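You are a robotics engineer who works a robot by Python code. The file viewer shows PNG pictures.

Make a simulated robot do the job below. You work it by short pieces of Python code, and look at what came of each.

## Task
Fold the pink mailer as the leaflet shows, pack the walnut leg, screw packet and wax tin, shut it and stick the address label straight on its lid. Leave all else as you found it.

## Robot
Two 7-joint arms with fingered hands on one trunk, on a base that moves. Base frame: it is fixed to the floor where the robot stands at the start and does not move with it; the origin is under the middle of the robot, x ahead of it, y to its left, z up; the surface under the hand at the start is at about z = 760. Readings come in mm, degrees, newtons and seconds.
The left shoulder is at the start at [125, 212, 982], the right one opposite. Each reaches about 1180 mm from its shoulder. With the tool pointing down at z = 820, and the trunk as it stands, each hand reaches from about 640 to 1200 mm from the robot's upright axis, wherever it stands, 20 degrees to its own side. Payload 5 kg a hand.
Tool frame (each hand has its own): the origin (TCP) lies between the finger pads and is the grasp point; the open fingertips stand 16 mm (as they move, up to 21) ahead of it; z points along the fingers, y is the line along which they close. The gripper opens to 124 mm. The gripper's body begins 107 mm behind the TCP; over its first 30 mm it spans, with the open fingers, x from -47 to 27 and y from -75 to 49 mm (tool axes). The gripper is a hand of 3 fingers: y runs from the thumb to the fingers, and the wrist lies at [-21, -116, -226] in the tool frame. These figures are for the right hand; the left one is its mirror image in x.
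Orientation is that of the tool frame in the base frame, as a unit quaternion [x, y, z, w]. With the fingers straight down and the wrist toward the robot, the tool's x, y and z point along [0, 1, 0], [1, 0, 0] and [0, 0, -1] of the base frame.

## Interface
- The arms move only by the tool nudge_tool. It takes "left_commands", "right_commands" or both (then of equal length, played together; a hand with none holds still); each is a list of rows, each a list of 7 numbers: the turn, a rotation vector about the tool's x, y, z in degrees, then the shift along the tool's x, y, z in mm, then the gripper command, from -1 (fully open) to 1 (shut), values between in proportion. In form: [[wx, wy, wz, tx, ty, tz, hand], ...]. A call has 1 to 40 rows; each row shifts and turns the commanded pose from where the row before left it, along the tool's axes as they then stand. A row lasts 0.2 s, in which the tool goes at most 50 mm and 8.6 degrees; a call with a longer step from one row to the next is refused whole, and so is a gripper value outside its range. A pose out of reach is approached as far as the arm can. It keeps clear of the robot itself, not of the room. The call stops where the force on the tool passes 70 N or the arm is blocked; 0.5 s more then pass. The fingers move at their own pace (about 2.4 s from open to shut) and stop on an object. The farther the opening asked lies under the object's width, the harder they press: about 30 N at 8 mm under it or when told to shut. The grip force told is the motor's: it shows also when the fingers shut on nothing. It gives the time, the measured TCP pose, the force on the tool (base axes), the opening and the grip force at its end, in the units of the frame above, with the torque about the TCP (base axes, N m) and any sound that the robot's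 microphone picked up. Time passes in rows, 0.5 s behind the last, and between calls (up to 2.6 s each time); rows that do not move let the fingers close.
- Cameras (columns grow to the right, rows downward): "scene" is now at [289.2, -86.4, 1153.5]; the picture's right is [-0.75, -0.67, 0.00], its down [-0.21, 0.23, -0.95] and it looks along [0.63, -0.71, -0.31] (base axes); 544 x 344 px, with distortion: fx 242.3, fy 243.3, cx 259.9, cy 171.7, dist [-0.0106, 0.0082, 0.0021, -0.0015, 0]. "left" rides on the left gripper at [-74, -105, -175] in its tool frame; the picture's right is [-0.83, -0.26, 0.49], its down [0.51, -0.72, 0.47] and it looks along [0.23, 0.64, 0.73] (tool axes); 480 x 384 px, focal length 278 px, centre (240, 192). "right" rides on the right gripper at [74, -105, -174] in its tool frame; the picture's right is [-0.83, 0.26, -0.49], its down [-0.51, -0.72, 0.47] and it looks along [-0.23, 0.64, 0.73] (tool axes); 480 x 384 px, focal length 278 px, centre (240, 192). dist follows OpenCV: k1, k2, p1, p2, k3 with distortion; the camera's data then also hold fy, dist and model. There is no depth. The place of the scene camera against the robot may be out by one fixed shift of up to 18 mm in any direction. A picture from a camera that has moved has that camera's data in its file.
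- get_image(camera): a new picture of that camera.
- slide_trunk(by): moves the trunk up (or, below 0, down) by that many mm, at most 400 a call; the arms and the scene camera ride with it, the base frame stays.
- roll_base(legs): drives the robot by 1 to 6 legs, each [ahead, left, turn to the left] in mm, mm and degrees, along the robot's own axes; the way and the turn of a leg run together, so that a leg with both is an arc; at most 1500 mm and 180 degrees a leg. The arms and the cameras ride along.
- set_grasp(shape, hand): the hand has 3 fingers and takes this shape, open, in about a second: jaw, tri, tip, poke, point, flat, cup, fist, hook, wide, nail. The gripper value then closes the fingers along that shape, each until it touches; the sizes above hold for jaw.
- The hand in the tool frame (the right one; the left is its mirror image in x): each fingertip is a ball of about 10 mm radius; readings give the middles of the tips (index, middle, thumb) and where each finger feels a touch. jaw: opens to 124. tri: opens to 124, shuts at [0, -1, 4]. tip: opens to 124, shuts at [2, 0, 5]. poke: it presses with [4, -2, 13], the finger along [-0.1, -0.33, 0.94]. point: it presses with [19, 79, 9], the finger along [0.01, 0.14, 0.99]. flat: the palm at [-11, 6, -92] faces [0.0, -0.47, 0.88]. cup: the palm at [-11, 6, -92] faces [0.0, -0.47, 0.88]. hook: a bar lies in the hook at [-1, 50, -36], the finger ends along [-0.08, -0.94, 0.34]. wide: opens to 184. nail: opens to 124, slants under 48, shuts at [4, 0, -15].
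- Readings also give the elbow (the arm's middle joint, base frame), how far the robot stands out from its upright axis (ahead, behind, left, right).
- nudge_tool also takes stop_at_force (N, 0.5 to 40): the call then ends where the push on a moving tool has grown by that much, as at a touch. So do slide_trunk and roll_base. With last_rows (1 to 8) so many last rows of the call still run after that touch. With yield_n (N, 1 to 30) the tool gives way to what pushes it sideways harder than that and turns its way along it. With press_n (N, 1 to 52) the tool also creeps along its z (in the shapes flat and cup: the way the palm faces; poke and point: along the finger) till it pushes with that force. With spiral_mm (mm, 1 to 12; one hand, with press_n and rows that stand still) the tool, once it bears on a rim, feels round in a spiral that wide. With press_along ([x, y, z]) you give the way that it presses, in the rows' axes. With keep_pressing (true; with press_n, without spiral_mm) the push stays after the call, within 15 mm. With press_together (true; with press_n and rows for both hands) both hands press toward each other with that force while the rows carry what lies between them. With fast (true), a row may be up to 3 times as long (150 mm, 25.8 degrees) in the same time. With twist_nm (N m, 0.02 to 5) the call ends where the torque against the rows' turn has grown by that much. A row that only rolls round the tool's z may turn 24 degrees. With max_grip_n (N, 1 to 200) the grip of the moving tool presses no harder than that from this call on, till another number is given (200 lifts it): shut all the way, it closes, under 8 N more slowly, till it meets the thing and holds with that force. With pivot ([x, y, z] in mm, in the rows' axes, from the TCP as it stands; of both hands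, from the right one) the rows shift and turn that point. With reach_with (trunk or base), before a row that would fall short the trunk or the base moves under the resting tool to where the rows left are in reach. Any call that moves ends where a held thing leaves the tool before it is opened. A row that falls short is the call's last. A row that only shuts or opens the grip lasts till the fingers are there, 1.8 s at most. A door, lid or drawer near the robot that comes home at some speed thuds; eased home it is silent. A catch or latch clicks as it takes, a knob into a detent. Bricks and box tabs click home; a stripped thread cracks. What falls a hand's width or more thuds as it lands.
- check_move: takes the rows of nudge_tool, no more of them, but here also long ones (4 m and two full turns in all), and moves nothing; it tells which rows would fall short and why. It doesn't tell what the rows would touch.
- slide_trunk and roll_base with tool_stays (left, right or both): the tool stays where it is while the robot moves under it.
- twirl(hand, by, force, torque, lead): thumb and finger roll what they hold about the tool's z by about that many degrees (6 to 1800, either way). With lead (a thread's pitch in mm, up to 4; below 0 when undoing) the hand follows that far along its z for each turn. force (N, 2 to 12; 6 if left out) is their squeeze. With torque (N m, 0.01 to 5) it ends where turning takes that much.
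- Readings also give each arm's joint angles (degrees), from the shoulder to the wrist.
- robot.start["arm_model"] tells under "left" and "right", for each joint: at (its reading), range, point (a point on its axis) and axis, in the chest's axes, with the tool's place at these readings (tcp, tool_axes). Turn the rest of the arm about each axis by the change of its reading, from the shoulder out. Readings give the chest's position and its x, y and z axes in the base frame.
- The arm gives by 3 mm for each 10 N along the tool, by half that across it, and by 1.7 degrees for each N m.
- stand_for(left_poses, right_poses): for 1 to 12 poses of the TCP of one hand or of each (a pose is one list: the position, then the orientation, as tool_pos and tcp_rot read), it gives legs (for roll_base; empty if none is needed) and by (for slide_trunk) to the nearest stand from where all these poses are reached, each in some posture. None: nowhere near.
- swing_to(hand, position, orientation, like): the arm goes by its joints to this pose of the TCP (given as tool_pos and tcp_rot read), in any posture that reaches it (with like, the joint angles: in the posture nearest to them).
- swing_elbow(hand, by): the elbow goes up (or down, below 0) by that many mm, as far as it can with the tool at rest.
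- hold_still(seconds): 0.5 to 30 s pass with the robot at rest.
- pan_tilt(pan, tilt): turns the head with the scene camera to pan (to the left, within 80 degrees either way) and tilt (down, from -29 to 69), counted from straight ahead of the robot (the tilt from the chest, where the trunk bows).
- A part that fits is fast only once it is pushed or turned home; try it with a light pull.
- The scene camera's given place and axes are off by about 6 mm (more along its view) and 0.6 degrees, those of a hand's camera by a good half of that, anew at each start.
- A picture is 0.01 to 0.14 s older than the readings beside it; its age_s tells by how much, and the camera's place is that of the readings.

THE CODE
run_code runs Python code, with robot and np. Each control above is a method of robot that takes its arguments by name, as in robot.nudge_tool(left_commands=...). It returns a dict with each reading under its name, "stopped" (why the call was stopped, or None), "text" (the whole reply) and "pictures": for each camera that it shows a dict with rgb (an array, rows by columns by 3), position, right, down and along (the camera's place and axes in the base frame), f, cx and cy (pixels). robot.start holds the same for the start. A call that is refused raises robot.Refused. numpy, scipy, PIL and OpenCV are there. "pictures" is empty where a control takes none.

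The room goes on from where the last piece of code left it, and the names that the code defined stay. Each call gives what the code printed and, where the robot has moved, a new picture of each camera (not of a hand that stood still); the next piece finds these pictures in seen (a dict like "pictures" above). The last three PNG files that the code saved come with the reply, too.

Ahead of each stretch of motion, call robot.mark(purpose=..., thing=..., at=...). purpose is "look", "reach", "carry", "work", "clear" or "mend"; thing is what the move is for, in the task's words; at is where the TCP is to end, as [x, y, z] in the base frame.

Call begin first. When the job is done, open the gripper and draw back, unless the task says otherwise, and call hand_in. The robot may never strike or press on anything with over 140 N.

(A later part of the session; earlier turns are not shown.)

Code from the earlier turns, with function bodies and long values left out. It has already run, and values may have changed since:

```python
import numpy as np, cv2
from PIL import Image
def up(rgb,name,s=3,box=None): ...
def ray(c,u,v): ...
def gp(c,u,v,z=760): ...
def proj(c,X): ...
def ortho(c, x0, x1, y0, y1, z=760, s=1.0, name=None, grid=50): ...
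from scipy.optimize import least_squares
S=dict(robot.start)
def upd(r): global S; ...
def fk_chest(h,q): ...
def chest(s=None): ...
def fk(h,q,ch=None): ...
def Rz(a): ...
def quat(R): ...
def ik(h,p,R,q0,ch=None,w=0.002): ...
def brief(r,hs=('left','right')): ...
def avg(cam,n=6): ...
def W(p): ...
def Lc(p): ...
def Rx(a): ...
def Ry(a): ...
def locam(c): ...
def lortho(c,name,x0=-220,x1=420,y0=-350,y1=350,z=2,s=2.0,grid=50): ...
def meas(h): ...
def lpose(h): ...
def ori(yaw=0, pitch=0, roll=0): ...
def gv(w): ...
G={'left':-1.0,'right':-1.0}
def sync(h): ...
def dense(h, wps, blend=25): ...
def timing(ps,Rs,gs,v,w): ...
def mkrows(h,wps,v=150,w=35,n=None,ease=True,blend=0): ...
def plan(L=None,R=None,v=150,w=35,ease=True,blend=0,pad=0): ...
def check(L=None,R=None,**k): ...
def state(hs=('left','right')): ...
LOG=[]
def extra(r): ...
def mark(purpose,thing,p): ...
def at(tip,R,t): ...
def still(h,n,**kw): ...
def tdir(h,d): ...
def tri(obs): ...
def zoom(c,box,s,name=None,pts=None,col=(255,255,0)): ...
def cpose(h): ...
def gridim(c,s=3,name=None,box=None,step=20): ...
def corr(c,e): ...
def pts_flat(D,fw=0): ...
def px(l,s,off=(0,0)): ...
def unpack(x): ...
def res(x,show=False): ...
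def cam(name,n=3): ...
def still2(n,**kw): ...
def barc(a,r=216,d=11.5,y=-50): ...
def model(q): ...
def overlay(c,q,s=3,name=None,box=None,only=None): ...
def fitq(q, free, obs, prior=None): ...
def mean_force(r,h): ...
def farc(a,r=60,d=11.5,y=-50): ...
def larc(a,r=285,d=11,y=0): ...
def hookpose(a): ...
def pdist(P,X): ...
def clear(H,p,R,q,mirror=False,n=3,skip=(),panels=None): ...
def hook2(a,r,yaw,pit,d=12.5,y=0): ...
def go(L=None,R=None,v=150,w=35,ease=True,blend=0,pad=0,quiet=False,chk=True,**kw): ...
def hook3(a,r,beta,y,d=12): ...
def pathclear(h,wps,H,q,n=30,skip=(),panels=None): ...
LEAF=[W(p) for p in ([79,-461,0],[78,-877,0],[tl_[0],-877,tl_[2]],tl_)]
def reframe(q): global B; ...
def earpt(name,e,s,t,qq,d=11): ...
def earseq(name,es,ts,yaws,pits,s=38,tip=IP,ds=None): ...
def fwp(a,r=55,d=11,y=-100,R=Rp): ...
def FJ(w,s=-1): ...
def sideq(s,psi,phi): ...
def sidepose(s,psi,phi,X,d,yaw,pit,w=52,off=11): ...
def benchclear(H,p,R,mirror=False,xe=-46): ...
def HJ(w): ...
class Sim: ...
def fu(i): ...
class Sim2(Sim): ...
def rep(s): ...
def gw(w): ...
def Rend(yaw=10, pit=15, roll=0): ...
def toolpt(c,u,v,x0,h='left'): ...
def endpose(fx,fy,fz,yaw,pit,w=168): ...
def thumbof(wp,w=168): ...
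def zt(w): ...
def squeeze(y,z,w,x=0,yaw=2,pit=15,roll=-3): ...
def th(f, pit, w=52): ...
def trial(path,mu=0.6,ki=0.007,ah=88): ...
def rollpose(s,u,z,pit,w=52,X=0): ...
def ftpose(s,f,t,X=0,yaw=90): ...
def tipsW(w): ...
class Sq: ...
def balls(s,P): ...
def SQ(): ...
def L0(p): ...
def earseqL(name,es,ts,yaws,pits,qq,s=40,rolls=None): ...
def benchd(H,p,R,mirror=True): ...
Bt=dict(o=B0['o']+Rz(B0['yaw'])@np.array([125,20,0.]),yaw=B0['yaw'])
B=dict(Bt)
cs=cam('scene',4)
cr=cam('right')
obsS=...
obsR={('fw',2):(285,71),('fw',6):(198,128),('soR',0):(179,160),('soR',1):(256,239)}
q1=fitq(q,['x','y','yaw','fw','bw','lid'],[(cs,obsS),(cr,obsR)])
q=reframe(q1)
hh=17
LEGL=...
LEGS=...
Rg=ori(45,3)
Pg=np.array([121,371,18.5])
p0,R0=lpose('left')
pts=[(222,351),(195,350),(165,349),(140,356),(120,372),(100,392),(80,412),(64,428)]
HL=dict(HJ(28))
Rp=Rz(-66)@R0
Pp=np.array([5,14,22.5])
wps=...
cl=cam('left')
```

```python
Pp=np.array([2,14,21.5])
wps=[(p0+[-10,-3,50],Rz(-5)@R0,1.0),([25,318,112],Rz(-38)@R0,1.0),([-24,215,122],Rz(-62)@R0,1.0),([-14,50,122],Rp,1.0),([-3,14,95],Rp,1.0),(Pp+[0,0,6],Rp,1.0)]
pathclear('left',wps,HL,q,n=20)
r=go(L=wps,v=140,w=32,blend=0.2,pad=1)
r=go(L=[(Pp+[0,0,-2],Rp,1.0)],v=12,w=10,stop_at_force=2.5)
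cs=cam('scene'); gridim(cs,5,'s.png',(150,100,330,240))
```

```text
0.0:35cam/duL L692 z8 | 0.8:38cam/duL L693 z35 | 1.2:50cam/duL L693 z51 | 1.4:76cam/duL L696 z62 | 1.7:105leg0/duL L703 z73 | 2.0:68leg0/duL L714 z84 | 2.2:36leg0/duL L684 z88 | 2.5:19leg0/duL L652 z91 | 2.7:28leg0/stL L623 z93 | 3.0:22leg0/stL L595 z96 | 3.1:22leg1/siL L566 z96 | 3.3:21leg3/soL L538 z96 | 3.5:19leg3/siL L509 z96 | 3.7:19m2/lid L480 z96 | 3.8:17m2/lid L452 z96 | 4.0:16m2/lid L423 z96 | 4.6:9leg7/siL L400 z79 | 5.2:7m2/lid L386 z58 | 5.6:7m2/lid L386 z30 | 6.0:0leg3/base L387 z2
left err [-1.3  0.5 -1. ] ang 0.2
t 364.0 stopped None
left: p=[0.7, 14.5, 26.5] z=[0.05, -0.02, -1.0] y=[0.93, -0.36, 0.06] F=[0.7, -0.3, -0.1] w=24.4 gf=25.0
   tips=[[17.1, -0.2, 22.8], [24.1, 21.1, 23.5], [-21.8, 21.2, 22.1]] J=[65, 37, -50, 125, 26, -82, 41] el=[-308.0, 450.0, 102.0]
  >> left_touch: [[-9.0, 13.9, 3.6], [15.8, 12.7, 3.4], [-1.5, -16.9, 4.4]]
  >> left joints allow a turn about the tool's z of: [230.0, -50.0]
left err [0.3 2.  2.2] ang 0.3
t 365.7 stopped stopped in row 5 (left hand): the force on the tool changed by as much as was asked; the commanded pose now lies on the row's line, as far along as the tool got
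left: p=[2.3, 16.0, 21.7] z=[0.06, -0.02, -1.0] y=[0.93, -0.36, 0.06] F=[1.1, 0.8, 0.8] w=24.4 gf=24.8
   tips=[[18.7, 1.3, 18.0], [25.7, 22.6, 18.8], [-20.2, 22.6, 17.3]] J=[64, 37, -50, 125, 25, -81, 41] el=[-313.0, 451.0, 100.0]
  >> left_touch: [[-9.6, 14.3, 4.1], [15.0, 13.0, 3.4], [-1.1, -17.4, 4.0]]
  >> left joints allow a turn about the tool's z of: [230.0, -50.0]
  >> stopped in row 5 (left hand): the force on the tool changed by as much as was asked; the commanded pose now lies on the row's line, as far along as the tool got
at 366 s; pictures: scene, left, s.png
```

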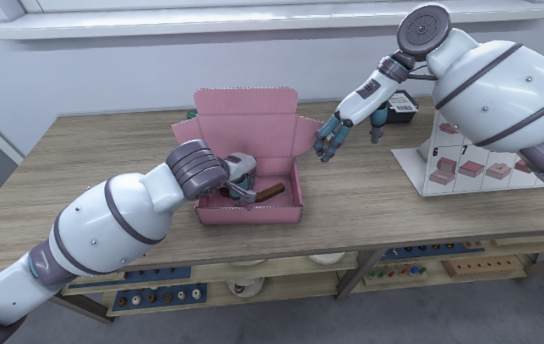

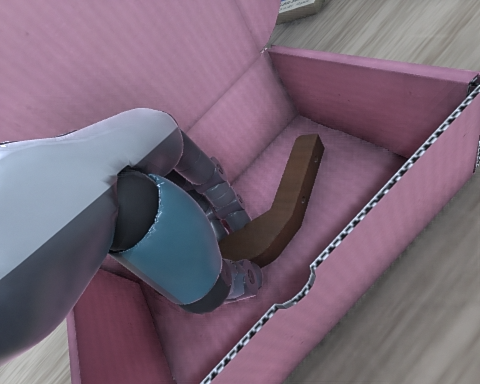

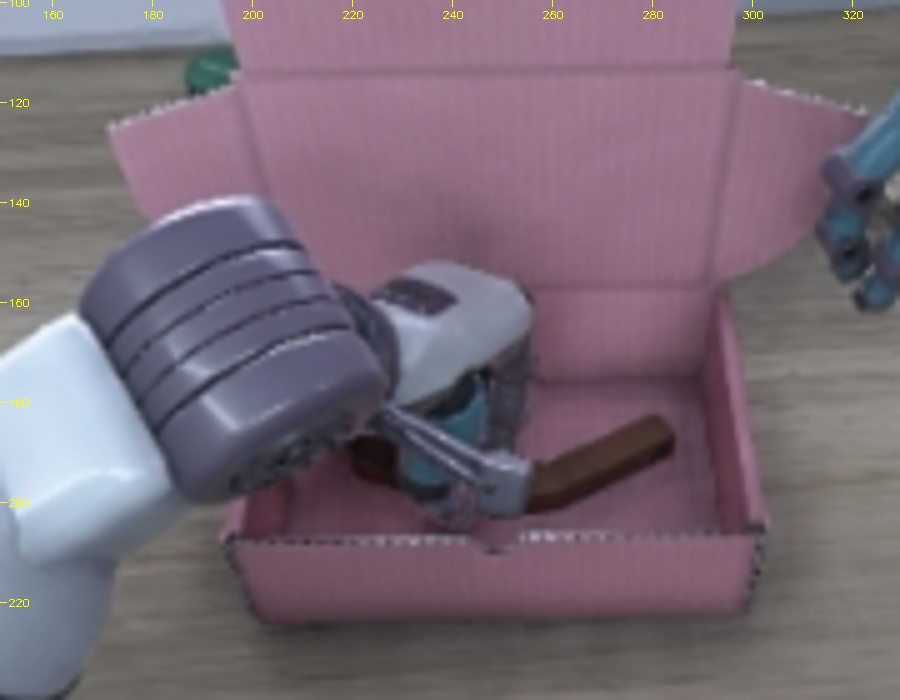

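```python
def Lt(p): return Lc(Bt['o']+Rz(Bt['yaw'])@np.array(p,float))
print('packet',Lt([207,-287,20]).round(),'tin',Lt([378,193,18]).round(),'wall',L0([565,228,0]).round(),'leaf',[Lc(x).round() for x in LEAF])
sync('left'); sync('right'); p0,R0=lpose('left')
r=go(L=[(p0+[9,-1,0.3],R0,1.0)],v=30,w=10,quiet=True)
p0=p0+[9,-1,0]; G['left']=gv(34)
mark('clear','walnut leg',p0+[-10,0,100])
r=go(L=[(p0+[-1,0,1],R0,gv(42))],v=5,w=10,pad=1,quiet=True)
wl=[(p0+[-8,0,50],R0,gv(42)),(p0+[-25,30,110],R0,gv(50)),([-20,270,140],ori(-30,12),gv(70)),([160,320,135],ori(-40,18),gv(80)),([300,262,110],ori(-45,20),gv(84))]
pr_,Rr=lpose('right')
wr=[([20,-285,150],ori(70,0),gv(104)),([100,-300,140],ori(38,4),gv(100)),([205,-290,118],ori(25,5),gv(100))]
pathclear('left',wl,HJ(60),q,n=16); pathclear('right',wr,HJ(100),q,n=10)
check(L=wl,R=wr,v=200,w=35)
```

```text
packet [ 237. -276.   20.] tin [374. 215.  18.] wall [435. 234.   0.] leaf [array([  -5., -486.,    0.]), array([  18., -902.,    0.]), array([ 185., -892.,  261.]), array([ 160., -477.,  261.])]
  >> left_touch: [[-9.0, 13.4, 3.9], [15.1, 13.0, 3.5], [-1.0, -17.1, 4.1]]
  >> left joints allow a turn about the tool's z of: [230.0, -50.0]
  >> left_touch: [-, [20.7, 72.8, -39.6], -]
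  >> left joints allow a turn about the tool's z of: [230.0, -50.0]
0.0:-9m2/bw L454 z5 | 0.9:-5m2/lid L453 z50 | 1.6:2m2/lid L471 z91 | 2.1:8m2/lid L502 z114 | 2.3:11m2/lid L547 z115 | 2.5:13m2/duL L591 z115 | 2.7:17m2/duL L636 z116 | 2.9:40i2/duL L681 z116 | 3.1:51i2/duL L708 z116 | 3.4:57i2/duL L717 z114 | 3.6:84i2/duL L727 z111 | 3.8:119it/duL L739 z109 | 4.1:148imcp/duL L742 z105 | 4.4:150cam/duL L729 z97 | 4.7:136cam/duL L718 z89 | 5.0:134cam/duL L710 z82
0.0:28m2/duR L135 z130 | 0.3:18m2/duR L130 z132 | 0.6:13m2/duR L134 z133 | 0.9:21m2/duR L145 z135 | 1.2:23i2/duR L140 z132 | 1.6:46i2/duR L134 z127 | 1.9:84i1/duR L130 z122 | 2.3:110imcp/duR L115 z114 | 2.6:121cam/duR L102 z106 | 3.0:98cam/duR L89 z98
19 rows: every row is in reach
left fingertips at the last pose, as now bent (base frame): [[906.0, -734.0, 873.0], [927.0, -720.0, 874.0], [879.0, -681.0, 853.0]]
right fingertips at the last pose, as now bent (base frame): [[785.0, -1204.0, 881.0], [793.0, -1228.0, 880.0], [651.0, -1253.0, 870.0]]
at 368 s; pictures: scene, left
```

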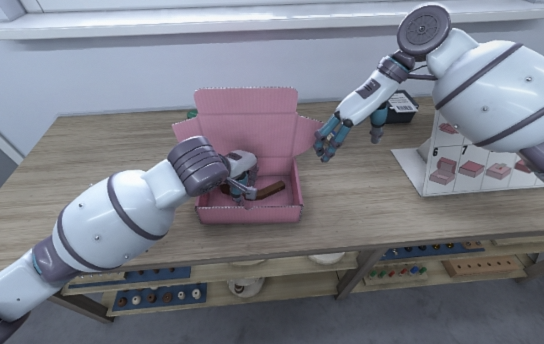

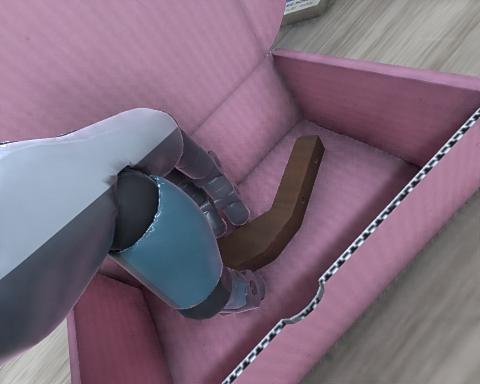

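```python
wl=[(p0+[-5,1,14],R0,gv(42)),(p0+[-15,3,55],R0,gv(42)),(p0+[-30,30,112],R0,gv(50)),([-20,270,140],ori(-30,12),gv(70)),([160,320,135],ori(-40,18),gv(80)),([300,262,110],ori(-45,20),gv(84))]
wr=[([10,-292,150],ori(70,0),gv(104)),([100,-300,140],ori(38,4),gv(100)),([222,-284,112],ori(25,5),gv(100))]
mark('reach','screw packet',wr[-1][0])
r=go(L=wl,R=wr,v=170,w=35,blend=0.18)
cl=cam('left'); cs=cam('scene',4); cr=cam('right')
gridim(cs,2,'s.png'); gridim(cl,2,'l.png'); gridim(cr,2,'r.png')
```

```text
left err [ 0.4 -2.6 -2.7] ang 0.4
right err [3.1 0.7 0.6] ang 0.1
t 373.2 stopped None
left: p=[300.4, 259.4, 107.3] z=[0.24, -0.24, -0.94] y=[0.66, -0.67, 0.34] F=[-0.3, -0.9, -0.2] w=84.1 gf=0.0
   tips=[[328.7, 217.4, 119.8], [345.6, 234.7, 119.9], [266.3, 292.2, 86.3]] J=[80, 40, -33, 73, 85, -56, -39] el=[-243.0, 476.0, 197.0]
right: p=[225.1, -283.3, 112.6] z=[0.08, 0.04, -1.0] y=[0.9, 0.42, 0.09] F=[-0.2, -0.4, 1.2] w=100.9 gf=0.1
   tips=[[276.4, -250.2, 112.7], [286.4, -271.9, 112.6], [170.8, -308.6, 103.4]] J=[81, 45, -41, 93, 57, -66, 7] el=[-268.0, -555.0, 208.0]
  >> left joints allow a turn about the tool's z of: [90.0, -210.0]
  >> right joints allow a turn about the tool's z of: [160.0, -170.0]
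at 373 s; pictures: scene, right, left, s.png, l.png, r.png
```

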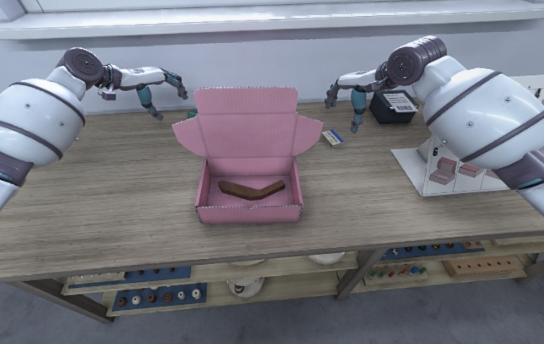

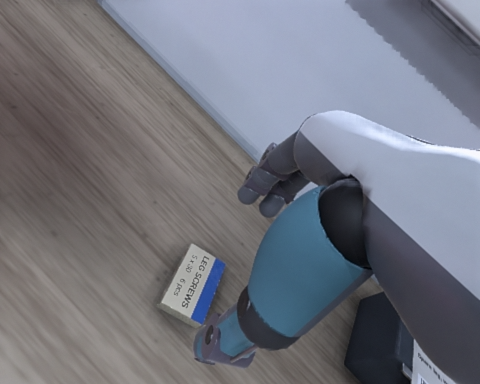

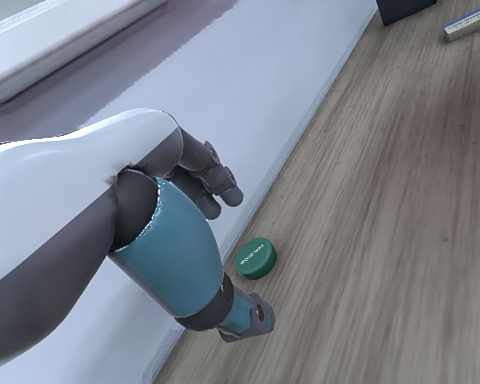

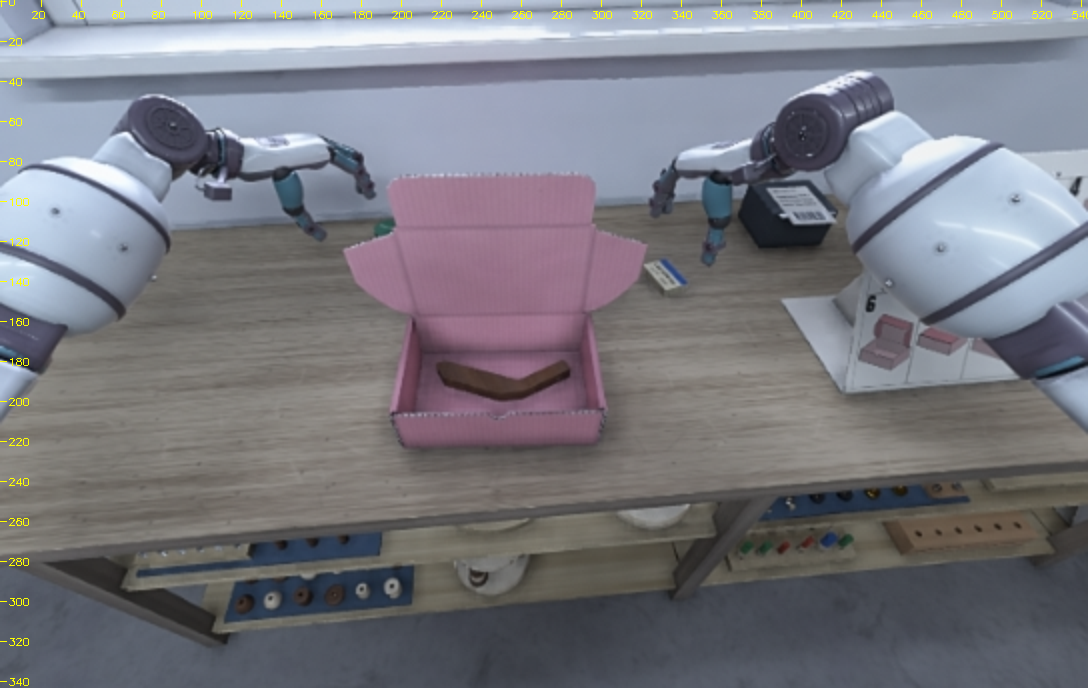

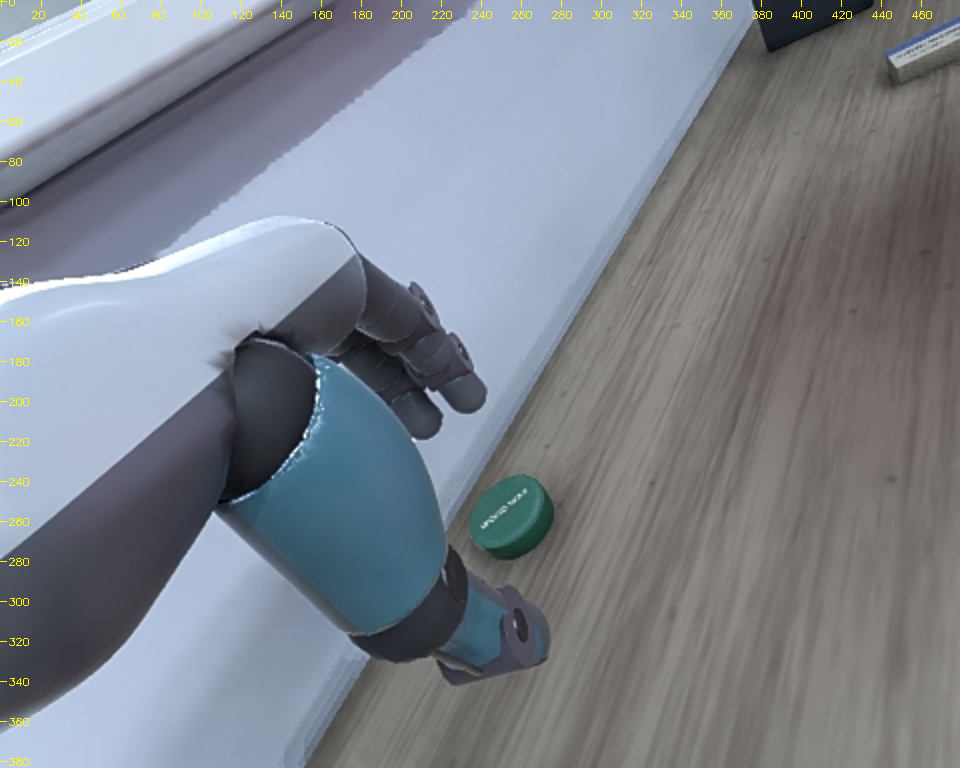

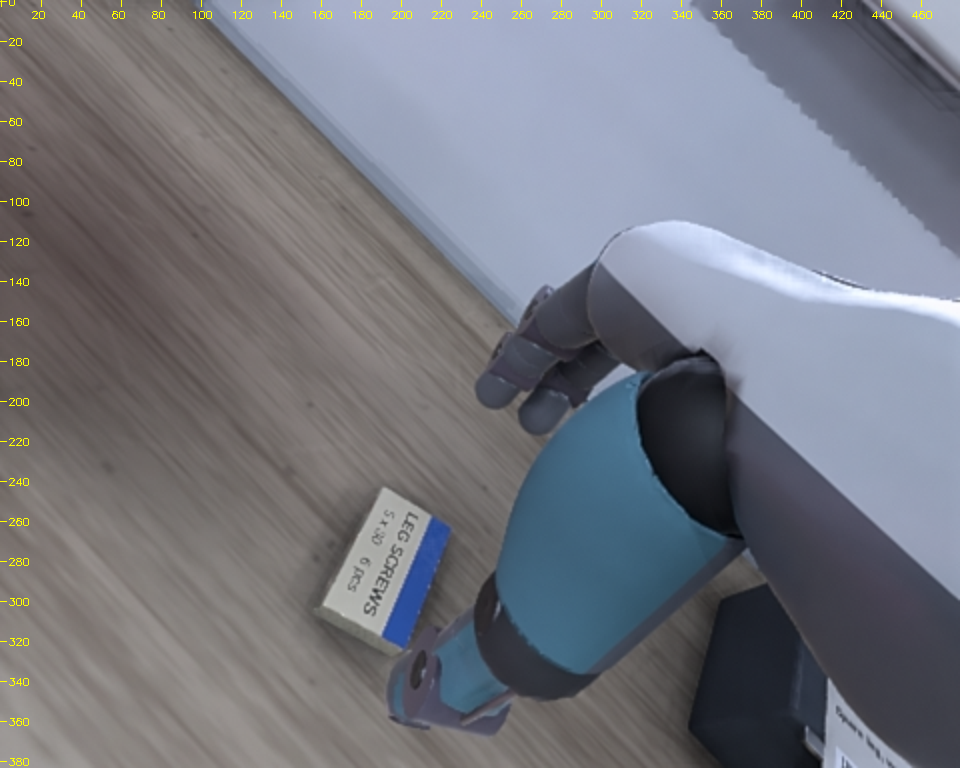

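```python
gridim(cr,9,'r.png',(145,232,240,335)); gridim(cl,10,'l.png',(220,222,295,295)); gridim(cs,12,'s.png',(310,118,355,155))
CSL=cs; CRL=cr
```

```text
at 373 s; pictures: r.png, l.png, s.png
```

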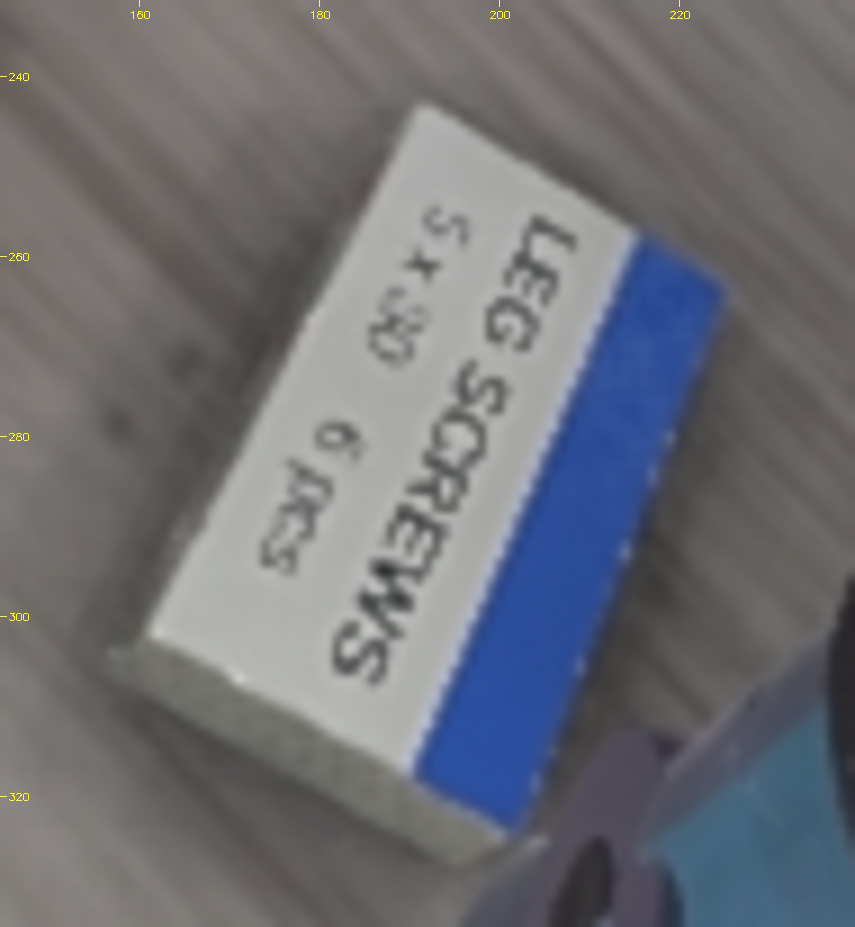

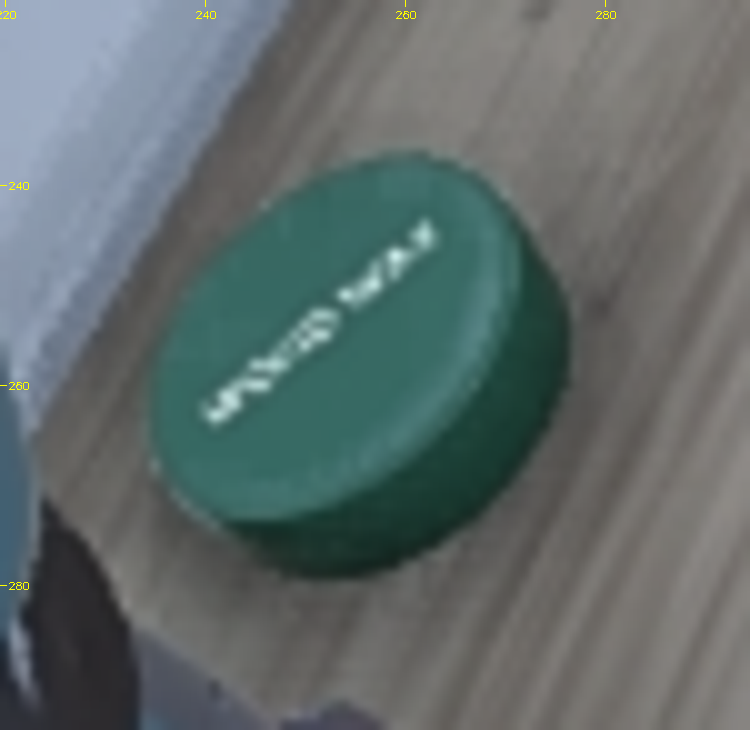

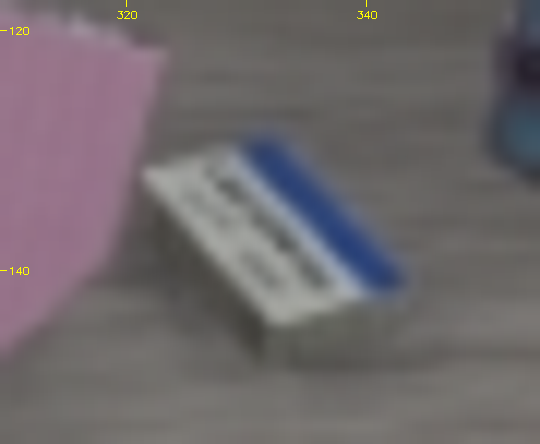

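```python
def height(c,top,bot):
    P=gp(c,*bot,760.3); hs=np.linspace(5,80,151); e=[np.linalg.norm(proj(c,P+[0,0,h])[0]-top) for h in hs]; return hs[np.argmin(e)],round(min(e),1),Lc(P).round(1)
print(height(cr,(161,302),(156,305.5)),height(cr,(201.5,324.3),(195.5,328)),height(cs,(332.3,144.5),(331.5,148)))
for hh in(14,17):
    PK=np.array([Lc(gp(cr,u,v,760.3+hh))[:2] for u,v in[(191,242.5),(225.3,263),(201.5,324.3),(161,302)]]); print(hh,PK.round(1).tolist(),PK.mean(0).round(1),np.linalg.norm(PK[0]-PK[1]).round(1),np.linalg.norm(PK[1]-PK[2]).round(1),np.degrees(np.arctan2(*(PK[0]+PK[1]-PK[2]-PK[3])[::-1])).round(1))
print([Lc(gp(cs,u,v,760.3+15))[:2].round().tolist() for u,v in[(321.5,131.8),(332,128.7),(343.5,141),(332.3,144.5)]])
top=[(260,236.6),(250,239.5),(240,247.5),(234.3,260),(236,269),(245,273.5),(255,271),(265,263),(271.5,250),(268,239.5)]
bot=[(248,278.5),(254,279.3),(262,277),(270,270.5),(275.5,262),(276.5,254)]
def res(x):
    a=[np.linalg.norm(Lc(gp(cl,u,v,760.3+x[3]))[:2]-x[:2])-x[2] for u,v in top]; b=[np.linalg.norm(Lc(gp(cl,u,v,760.3+1))[:2]-x[:2])-x[2] for u,v in bot]; return np.r_[a,b]
s=least_squares(res,[374,215,25,18]); TIN=s.x; print(TIN.round(1),s.fun.round(1))
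print('wall foot',[Lc(gp(cl,u,v,760.3))[:2].round().tolist() for u,v in[(249,222),(222.5,265),(152,380),(376,10)]])
print('sill',[Lc(tri([(cs,u,v),(cs,u,v)])[0]) for u,v in[]])
print('leg in box',[Lc(gp(cs,u,v,760.3+20))[:2].round().tolist() for u,v in[(218,182),(222,188),(250,196),(262,194),(284,183),(258,188)]])
```

```text
(np.float64(14.0), np.float64(0.5), array([ 196.6, -271. ,    0. ])) (np.float64(14.5), np.float64(0.6), array([ 212.3, -313.6,    0. ])) (np.float64(15.5), np.float64(0.2), array([ 196.9, -271.2,    0. ]))
14 [[262.8, -245.4], [279.9, -288.2], [212.7, -313.2], [196.5, -271.5]] [ 238.  -279.5] 46.1 71.7 21.0
17 [[260.8, -245.6], [277.7, -287.9], [211.2, -312.6], [195.3, -271.4]] [ 236.2 -279.4] 45.5 70.9 21.0
[[264.0, -247.0], [280.0, -288.0], [214.0, -312.0], [198.0, -271.0]]
[384.5 219.7  26.9  14.4] [-0.2  0.1  0.7  0.1 -0.2  0.   0.3  0.3  0.3 -0.5 -1.  -0.3  0.4  0.3
  0.3 -0.7]
wall foot [[445.0, 163.0], [441.0, 239.0], [433.0, 389.0], [501.0, -642.0]]
sill []
leg in box [[41.0, 91.0], [19.0, 77.0], [-9.0, -1.0], [-3.0, -34.0], [34.0, -97.0], [17.0, -23.0]]
at 373 s; pictures: none, as the robot has not moved
```

```python
sync('right'); Rg=ori(21,1.3); Pg=np.array([238,-279.5,17.])+Rg@np.array([2,0.5,0])*[1,1,0]
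mark('reach','screw packet',Pg)
r=go(R=[(Pg+[-2,-1,45],Rg,gv(98)),(Pg+[0,0,6],Rg,gv(94))],v=110,w=30,blend=0.15,quiet=True)
r=go(R=[(Pg+[0,0,-4],Rg,gv(94))],v=12,w=10,stop_at_force=2.0)
G['right']=1.0; r=still('right',2,max_grip_n=18); print(S['right_fingertips'])
```

```text
>> right joints allow a turn about the tool's z of: [100.0, -160.0]
right err [-1.6  1.5  4. ] ang 0.3
t 376.8 stopped stopped in row 6 (right hand): the force on the tool changed by as much as was asked; the commanded pose now lies on the row's line, as far along as the tool got
right: p=[236.1, -276.0, 17.0] z=[0.02, 0.01, -1.0] y=[0.93, 0.36, 0.02] F=[0.1, -1.0, 0.2] w=94.4 gf=0.0
   tips=[[285.2, -248.8, 12.8], [294.3, -269.2, 12.5], [182.1, -296.9, 11.7]] J=[78, 41, -45, 87, 52, -62, 9] el=[-263.0, -531.0, 181.0]
  >> right joints allow a turn about the tool's z of: [100.0, -160.0]
  >> stopped in row 6 (right hand): the force on the tool changed by as much as was asked; the commanded pose now lies on the row's line, as far along as the tool got
t 381.1 stopped None
right: p=[236.0, -276.0, 17.3] z=[0.02, 0.01, -1.0] y=[0.93, 0.36, 0.02] F=[-1.1, -0.4, 0.4] w=0.0 gf=18.1
   tips=[[237.3, -266.4, 12.1], [244.9, -288.3, 12.8], [228.8, -279.7, 14.0]] J=[78, 41, -45, 87, 52, -62, 9] el=[-263.0, -531.0, 181.0]
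  >> left_mean force: [0.03, -0.04, -0.01]
  >> right_mean force: [-0.68, -0.12, 1.77]
  >> right joints allow a turn about the tool's z of: [100.0, -160.0]
[[8.5, 4.6, 5.3], [-14.7, 3.7, 4.5], [-0.8, -8.1, 3.1]]
at 381 s; pictures: scene, right
```

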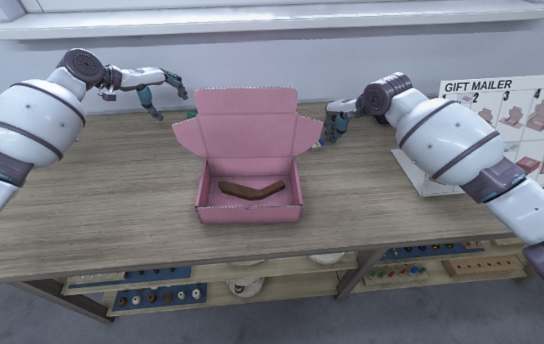

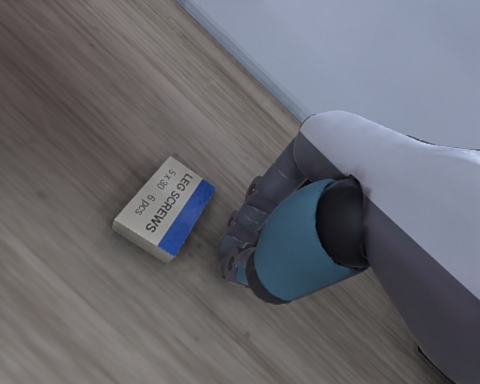

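```python
cr=cam('right',4); gridim(cr,6,'r.png',(100,140,290,310)); print(LOG[-1]['text'][-700:])
```

```text
ght_ft_force: [-1.1, -0.2, 0.4]
right_mean force: [-0.68, -0.12, 1.77]
right_ft_torque: [-0.01, -0.02, 0.03]
right_gripper_width: 0.0
right_grip_force: 18.1
right_shape: jaw
right_fingertips: [[8.5, 4.6, 5.3], [-14.7, 3.7, 4.5], [-0.8, -8.1, 3.1]]
right_joint angles: [78.0, 40.7, -44.6, 86.6, 51.6, -62.4, 9.4]
right_elbow: [218.1, -1399.4, 940.9]
right joints allow a turn about the tool's z of: [100.0, -160.0]
trunk travel left (down, up): [-377.0, 187.0]
robot x, y, heading: [-76.7, -841.1, -9.1]
stands out: [1004.0, 278.0, 596.0, 601.0]
chest position: [-10.3, -851.8, 1192.2]
chest axes: [[0.8449, -0.1374, -0.517], [0.1605, 0.987, 0.0], [0.5103, -0.0829, 0.856]]
head pan, tilt: [0.0, 48.1]
at 381 s; pictures: r.png
```

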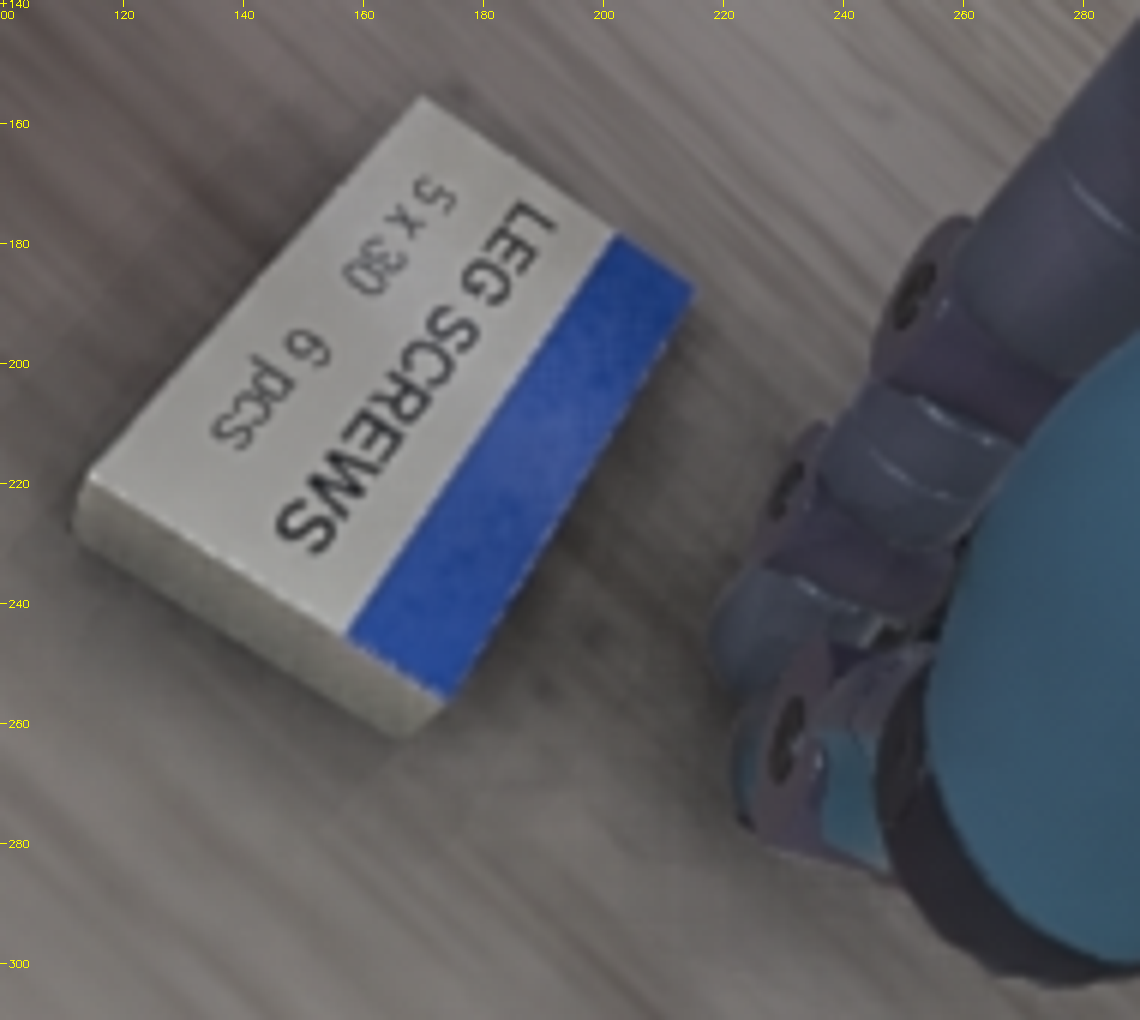

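```python
print(height(cr,(174,256.3),(166.5,263)),height(cr,(114.5,218),(111.3,228.5)))
for hh in(13,14.5):
    PK=np.array([Lc(gp(cr,u,v,760.3+hh))[:2] for u,v in[(169.7,155),(215.3,187.5),(174,256.3),(114,218)]]); print(hh,PK.round(1).tolist(),PK.mean(0).round(1),np.linalg.norm(PK[0]-PK[1]).round(1),np.linalg.norm(PK[1]-PK[2]).round(1),np.degrees(np.arctan2(*(PK[0]+PK[1]-PK[2]-PK[3])[::-1])).round(1))
for r_ in LOG[-3:]: print(r_['time'],Lc(r_['right_tool_pos']).round(1),r_['right_fingertips'],r_.get('right_touch'))
```

```text
(np.float64(15.5), np.float64(0.5), array([ 195.4, -243.6,    0. ])) (np.float64(16.0), np.float64(1.2), array([ 183.4, -201.6,    0. ]))
13 [[252.3, -180.8], [264.4, -224.5], [196.6, -243.8], [184.2, -199.9]] [ 224.4 -212.3] 45.4 70.6 15.8
14.5 [[251.1, -181.3], [263.1, -224.7], [195.8, -243.9], [183.6, -200.3]] [ 223.4 -212.6] 45.0 70.0 15.8
374.9 [ 236.5 -276.8   22.1] [[7.6, 55.5, 5.4], [-14.8, 56.6, 5.6], [0.1, -58.0, 4.1]] None
376.8 [ 236.1 -276.    17. ] [[7.6, 55.5, 5.4], [-14.8, 56.6, 5.6], [0.1, -58.0, 4.1]] None
381.1 [ 236.  -276.    17.3] [[8.5, 4.6, 5.3], [-14.7, 3.7, 4.5], [-0.8, -8.1, 3.1]] None
at 381 s; pictures: none, as the robot has not moved
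```

```python
sync('right'); p0,R0=lpose('right'); G['right']=gv(20)
Rg=ori(15.8,0.5); Pg=np.array([222.8,-212.6,18.3])+Rg@np.array([2,0.5,0])*[1,1,0]
print(clear(HJ(80),Pg,Rg,q,n=3),clear(HJ(80),Pg+[0,0,25],Rg,q,n=3))
mark('mend','screw packet',Pg)
r=go(R=[(p0+[0,0,22],R0,gv(70)),(Pg+[4,-25,26],Rg,gv(86)),(Pg+[0,0,24],Rg,gv(86))],v=50,w=20,blend=0.1,pad=2)
cr=cam('right',3)
im=gridim(cr,4,None,(130,150,330,340))
for t in S['right_fingertips']:
    p,R=meas('right'); X=p+R@np.array(t); X[2]=760.3+12; u,v=(proj(cr,X)[0]-[130,150]+.5)*4; cv2.circle(im,(int(u),int(v)),5,(255,0,0),2)
Image.fromarray(im).save('r.png')
```

```text
[(2, 'cam', 'duR'), (37, 'stalk', 'duR'), (42, 'wr', 'duR')] [(5, 'cam', 'duR'), (40, 'stalk', 'duR'), (55, 'wr', 'duR')]
right err [-0.4 -1.6 -2.2] ang 0.5
t 384.4 stopped None
right: p=[222.3, -212.2, 40.1] z=[0.01, -0.01, -1.0] y=[0.96, 0.27, 0.01] F=[-0.5, -0.1, 0.0] w=82.6 gf=0.0
   tips=[[269.8, -189.2, 35.3], [277.4, -213.7, 35.6], [169.7, -225.9, 37.2]] J=[79, 37, -46, 92, 42, -70, 22] el=[-245.0, -504.0, 175.0]
  >> left_mean force: [-0.15, 0.44, 0.26]
  >> right_mean force: [-0.17, -0.01, 0.1]
  >> right joints allow a turn about the tool's z of: [80.0, -180.0]
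at 384 s; pictures: scene, right, r.png
```

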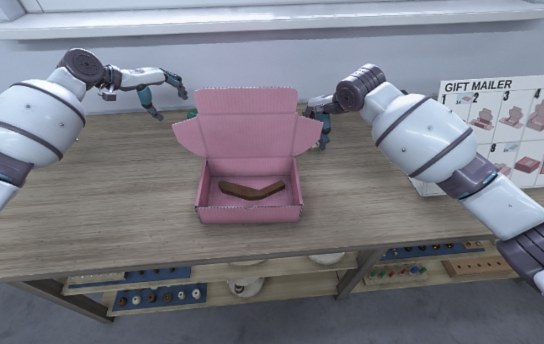

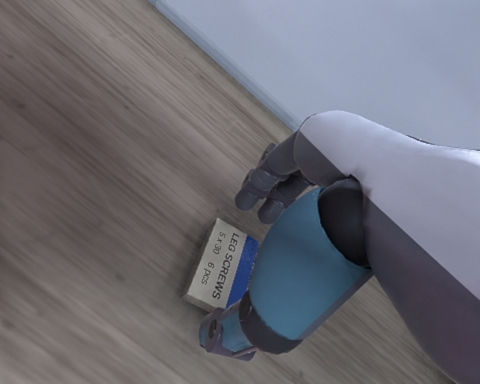

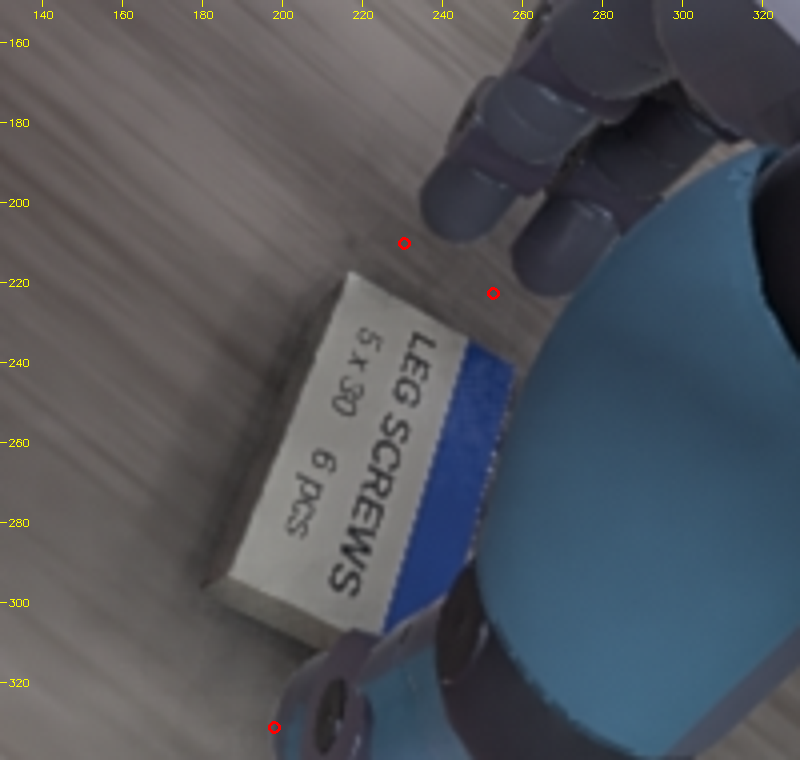

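```python
r=go(R=[(Pg+[0,0,1.2],Rg,gv(86))],v=35,w=10,pad=1)
G['right']=gv(60); r=still('right',2,max_grip_n=5); print(S['right_fingertips'])
```

```text
right err [ 1.4 -0.8 -2.2] ang 0.5
t 385.8 stopped None
right: p=[224.1, -211.4, 17.3] z=[0.01, -0.01, -1.0] y=[0.96, 0.27, 0.01] F=[-0.9, -0.3, -0.7] w=82.7 gf=0.0
   tips=[[271.6, -188.4, 12.5], [279.2, -212.9, 12.8], [171.5, -225.1, 14.4]] J=[78, 36, -46, 91, 41, -68, 22] el=[-251.0, -502.0, 165.0]
  >> right joints allow a turn about the tool's z of: [150.0, -180.0]
t 387.1 stopped None
right: p=[224.0, -211.2, 17.4] z=[0.01, -0.01, -1.0] y=[0.96, 0.27, 0.01] F=[0.0, 1.0, -0.3] w=66.1 gf=4.9
   tips=[[261.9, -191.3, 13.4], [269.7, -214.1, 13.1], [181.2, -223.6, 13.2]] J=[78, 36, -46, 91, 41, -68, 22] el=[-251.0, -502.0, 165.0]
  >> left_mean force: [0.17, 0.11, -0.25]
  >> right_mean force: [0.09, -0.13, 0.13]
  >> right_touch: [[8.7, 33.7, 4.5], [-16.5, 33.6, 4.9], [0.2, -36.3, 3.5]]
  >> right joints allow a turn about the tool's z of: [150.0, -180.0]
[[8.9, 41.9, 4.4], [-15.2, 43.2, 4.9], [-0.3, -44.6, 3.7]]
at 387 s; pictures: scene, right
```

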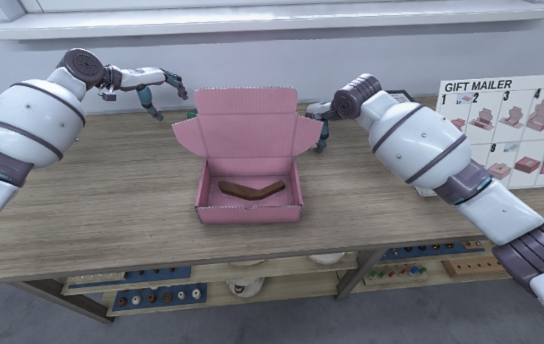

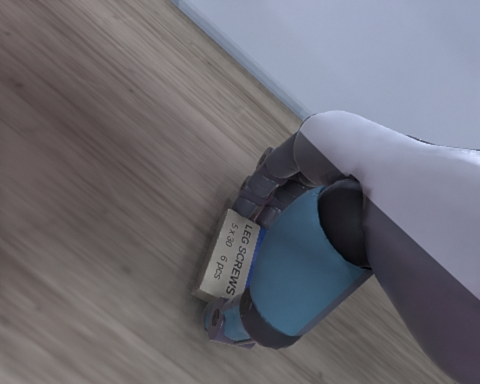

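```python
sync('right'); p0,R0=lpose('right'); g=G['right']
Rp=Rz(90-15.8)@R0; Pp=np.array([-39.5,-45,19.5])
HPK=dict(HJ(66)); 
for i,(x,y) in enumerate([(14,28),(-18,28),(14,-30),(-18,-30)]): HPK['pk%d'%i]=((x,y,9),9)
wr=[(p0+[2,-6,18],R0,g),(p0+[-10,-50,65],Rz(3)@R0,g),([130,-300,110],Rz(12)@R0,g),([5,-275,128],Rz(42)@R0,g),([-42,-170,125],Rz(70)@R0,g),([-39.5,-55,118],Rp,g),(Pp+[0,0,80],Rp,g)]
pathclear('right',wr+[(Pp,Rp,g)],HPK,q,n=22)
mark('carry','screw packet',Pp)
r=go(R=wr,v=130,w=32,blend=0.2,pad=1)
cs=cam('scene'); cr=cam('right'); overlay(cs,q,5,'s.png',(160,100,340,240),only=['base','fw','so']); overlay(cr,q,2,'r.png',only=['base','fw','so'])
```

```text
0.0:2cam/duR L158 z-1 | 1.2:7cam/duR L145 z25 | 1.6:25cam/duR L126 z47 | 2.1:49cam/duR L113 z66 | 2.4:69cam/duR L110 z75 | 2.7:96cam/duR L113 z83 | 3.0:107palm/duR L118 z92 | 3.3:84imcp/duR L131 z96 | 3.5:53i2/duR L145 z100 | 3.7:30i2/duR L158 z105 | 4.0:35i2/duR L171 z109 | 4.2:26m2/duR L186 z109 | 4.5:42m2/duR L195 z108 | 4.8:41it/stR L208 z107 | 5.0:31pk0/stR L224 z106 | 5.3:29pk1/stR L243 z105 | 5.6:26pk2/stR L264 z103 | 5.8:26pk2/siR L286 z101 | 6.4:26tt/siR L304 z91 | 7.2:14tk/stR L301 z62 | 7.6:2tk/siR L294 z32 | 8.0:-1pk2/base L288 z1
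right err [-0.3  0.6  0.5] ang 0.5
t 392.3 stopped None
right: p=[-39.8, -44.4, 100.0] z=[0.0, 0.02, -1.0] y=[0.0, 1.0, 0.02] F=[0.5, -0.0, -0.6] w=65.7 gf=4.4
   tips=[[-48.6, -2.4, 96.3], [-24.2, -2.2, 96.7], [-39.6, -88.9, 95.5]] J=[78, 38, -50, 116, 81, -78, -28] el=[-252.0, -511.0, 173.0]
  >> right_touch: [[9.3, 34.7, 4.9], [-16.6, 34.6, 4.7], [-0.4, -36.3, 3.6]]
  >> right joints allow a turn about the tool's z of: [100.0, -170.0]
at 392 s; pictures: scene, right, s.png, r.png
```

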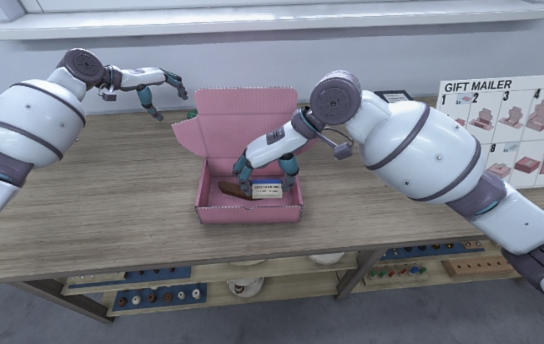

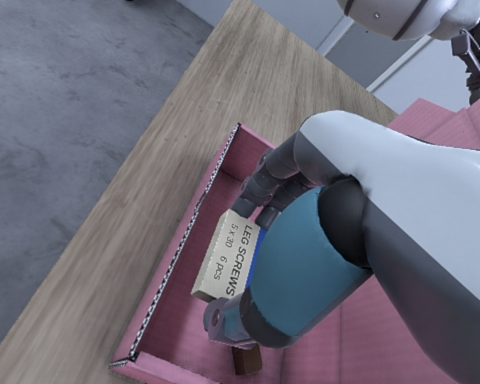

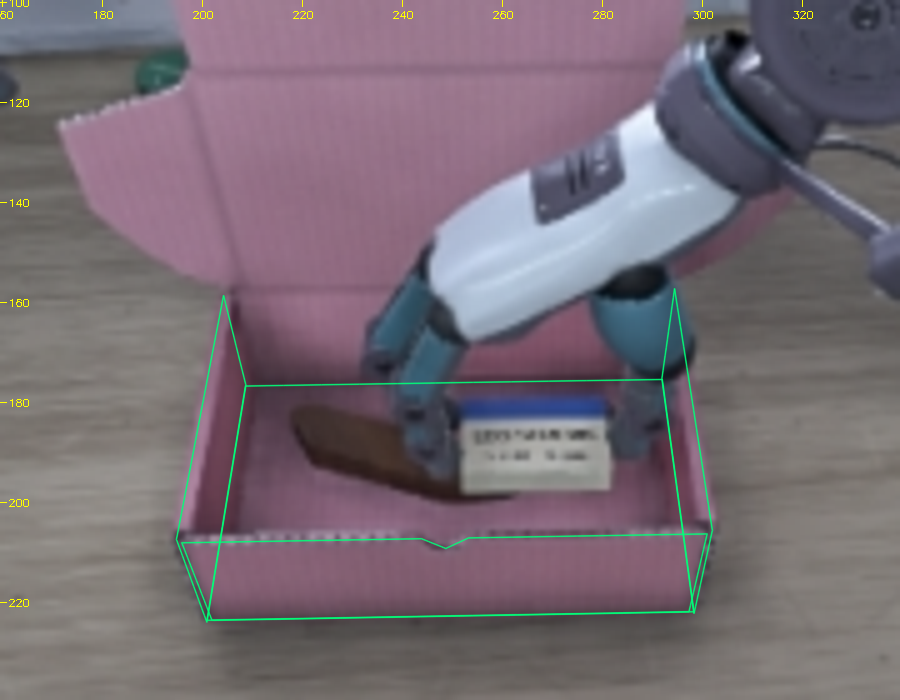

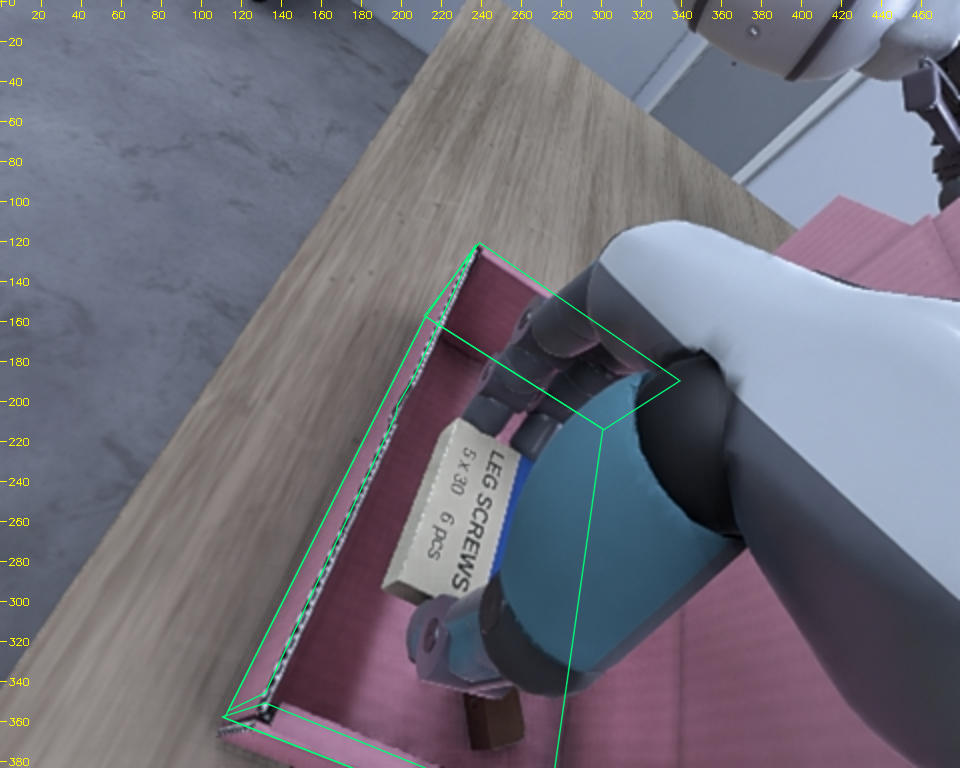

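```python
r=go(R=[(Pp+[0,1,8],Rp,g)],v=70,w=10,quiet=True)
r=go(R=[(Pp+[0,1,-2.5],Rp,g)],v=12,w=10,stop_at_force=2.0)
p0,R0=lpose('right')
mark('clear','screw packet',p0+[0,0,110])
G['right']=gv(76); r=go(R=[(p0+[0,2,0.5],R0,gv(78))],v=5,w=10,pad=1)
# left hand: plan for the tin
for yaw,pit in[(-60,2),(-70,2),(-50,2)]:
    Rg=ori(yaw,pit); Pg=np.array([384.5,219.7,17.5])
    pts={k:(Pg+Rg@(np.array(c_,float)*[-1,1,1])) for k,(c_,r_) in HJ(66).items()}
    print(yaw,sorted([(round(pts[k][0]+HJ(66)[k][1]),k,round(pts[k][2])) for k in pts])[-4:])
cs=cam('scene'); cl=cam('left'); gridim(cs,5,'s.png',(160,100,340,240)); gridim(cl,3,'l.png',(0,0,260,140))
```

```text
>> right_touch: [[8.0, 33.5, 5.7], [-14.7, 34.1, 4.5], [-1.0, -36.4, 3.7]]
  >> right joints allow a turn about the tool's z of: [110.0, -170.0]
right err [-0.5  0.4  4.8] ang 0.3
t 395.8 stopped stopped in row 6 (right hand): the force on the tool changed by as much as was asked; the commanded pose now lies on the row's line, as far along as the tool got
right: p=[-40.0, -43.6, 21.8] z=[0.01, 0.02, -1.0] y=[0.0, 1.0, 0.02] F=[-0.5, 0.6, 0.6] w=65.8 gf=5.0
   tips=[[-47.5, -1.9, 17.1], [-24.7, -1.3, 17.3], [-39.2, -88.5, 16.9]] J=[73, 38, -53, 113, 77, -73, -33] el=[-278.0, -512.0, 140.0]
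  >> right_touch: [[7.4, 34.1, 5.4], [-14.8, 33.9, 4.5], [-1.2, -35.7, 3.7]]
  >> right joints allow a turn about the tool's z of: [110.0, -170.0]
  >> stopped in row 6 (right hand): the force on the tool changed by as much as was asked; the commanded pose now lies on the row's line, as far along as the tool got
right err [-0.1 -0.5 -1.7] ang 0.2
t 397.5 stopped None
right: p=[-40.1, -42.1, 20.6] z=[0.01, 0.02, -1.0] y=[0.0, 1.0, 0.02] F=[-0.2, -0.2, 0.3] w=78.1 gf=0.1
   tips=[[-48.3, 5.5, 15.7], [-24.6, 5.3, 16.6], [-39.9, -91.0, 15.7]] J=[73, 38, -53, 113, 77, -73, -33] el=[-278.0, -513.0, 144.0]
  >> right joints allow a turn about the tool's z of: [110.0, -170.0]
-60 [(430, 'mt', 14), (434, 'mmcp', 109), (438, 'm1', 31), (445, 'm2', 60)]
-70 [(424, 'mt', 14), (429, 'mmcp', 109), (430, 'm1', 31), (435, 'm2', 60)]
-50 [(434, 'mt', 14), (437, 'mmcp', 109), (445, 'm1', 31), (453, 'm2', 60)]
at 398 s; pictures: scene, right, s.png, l.png
```

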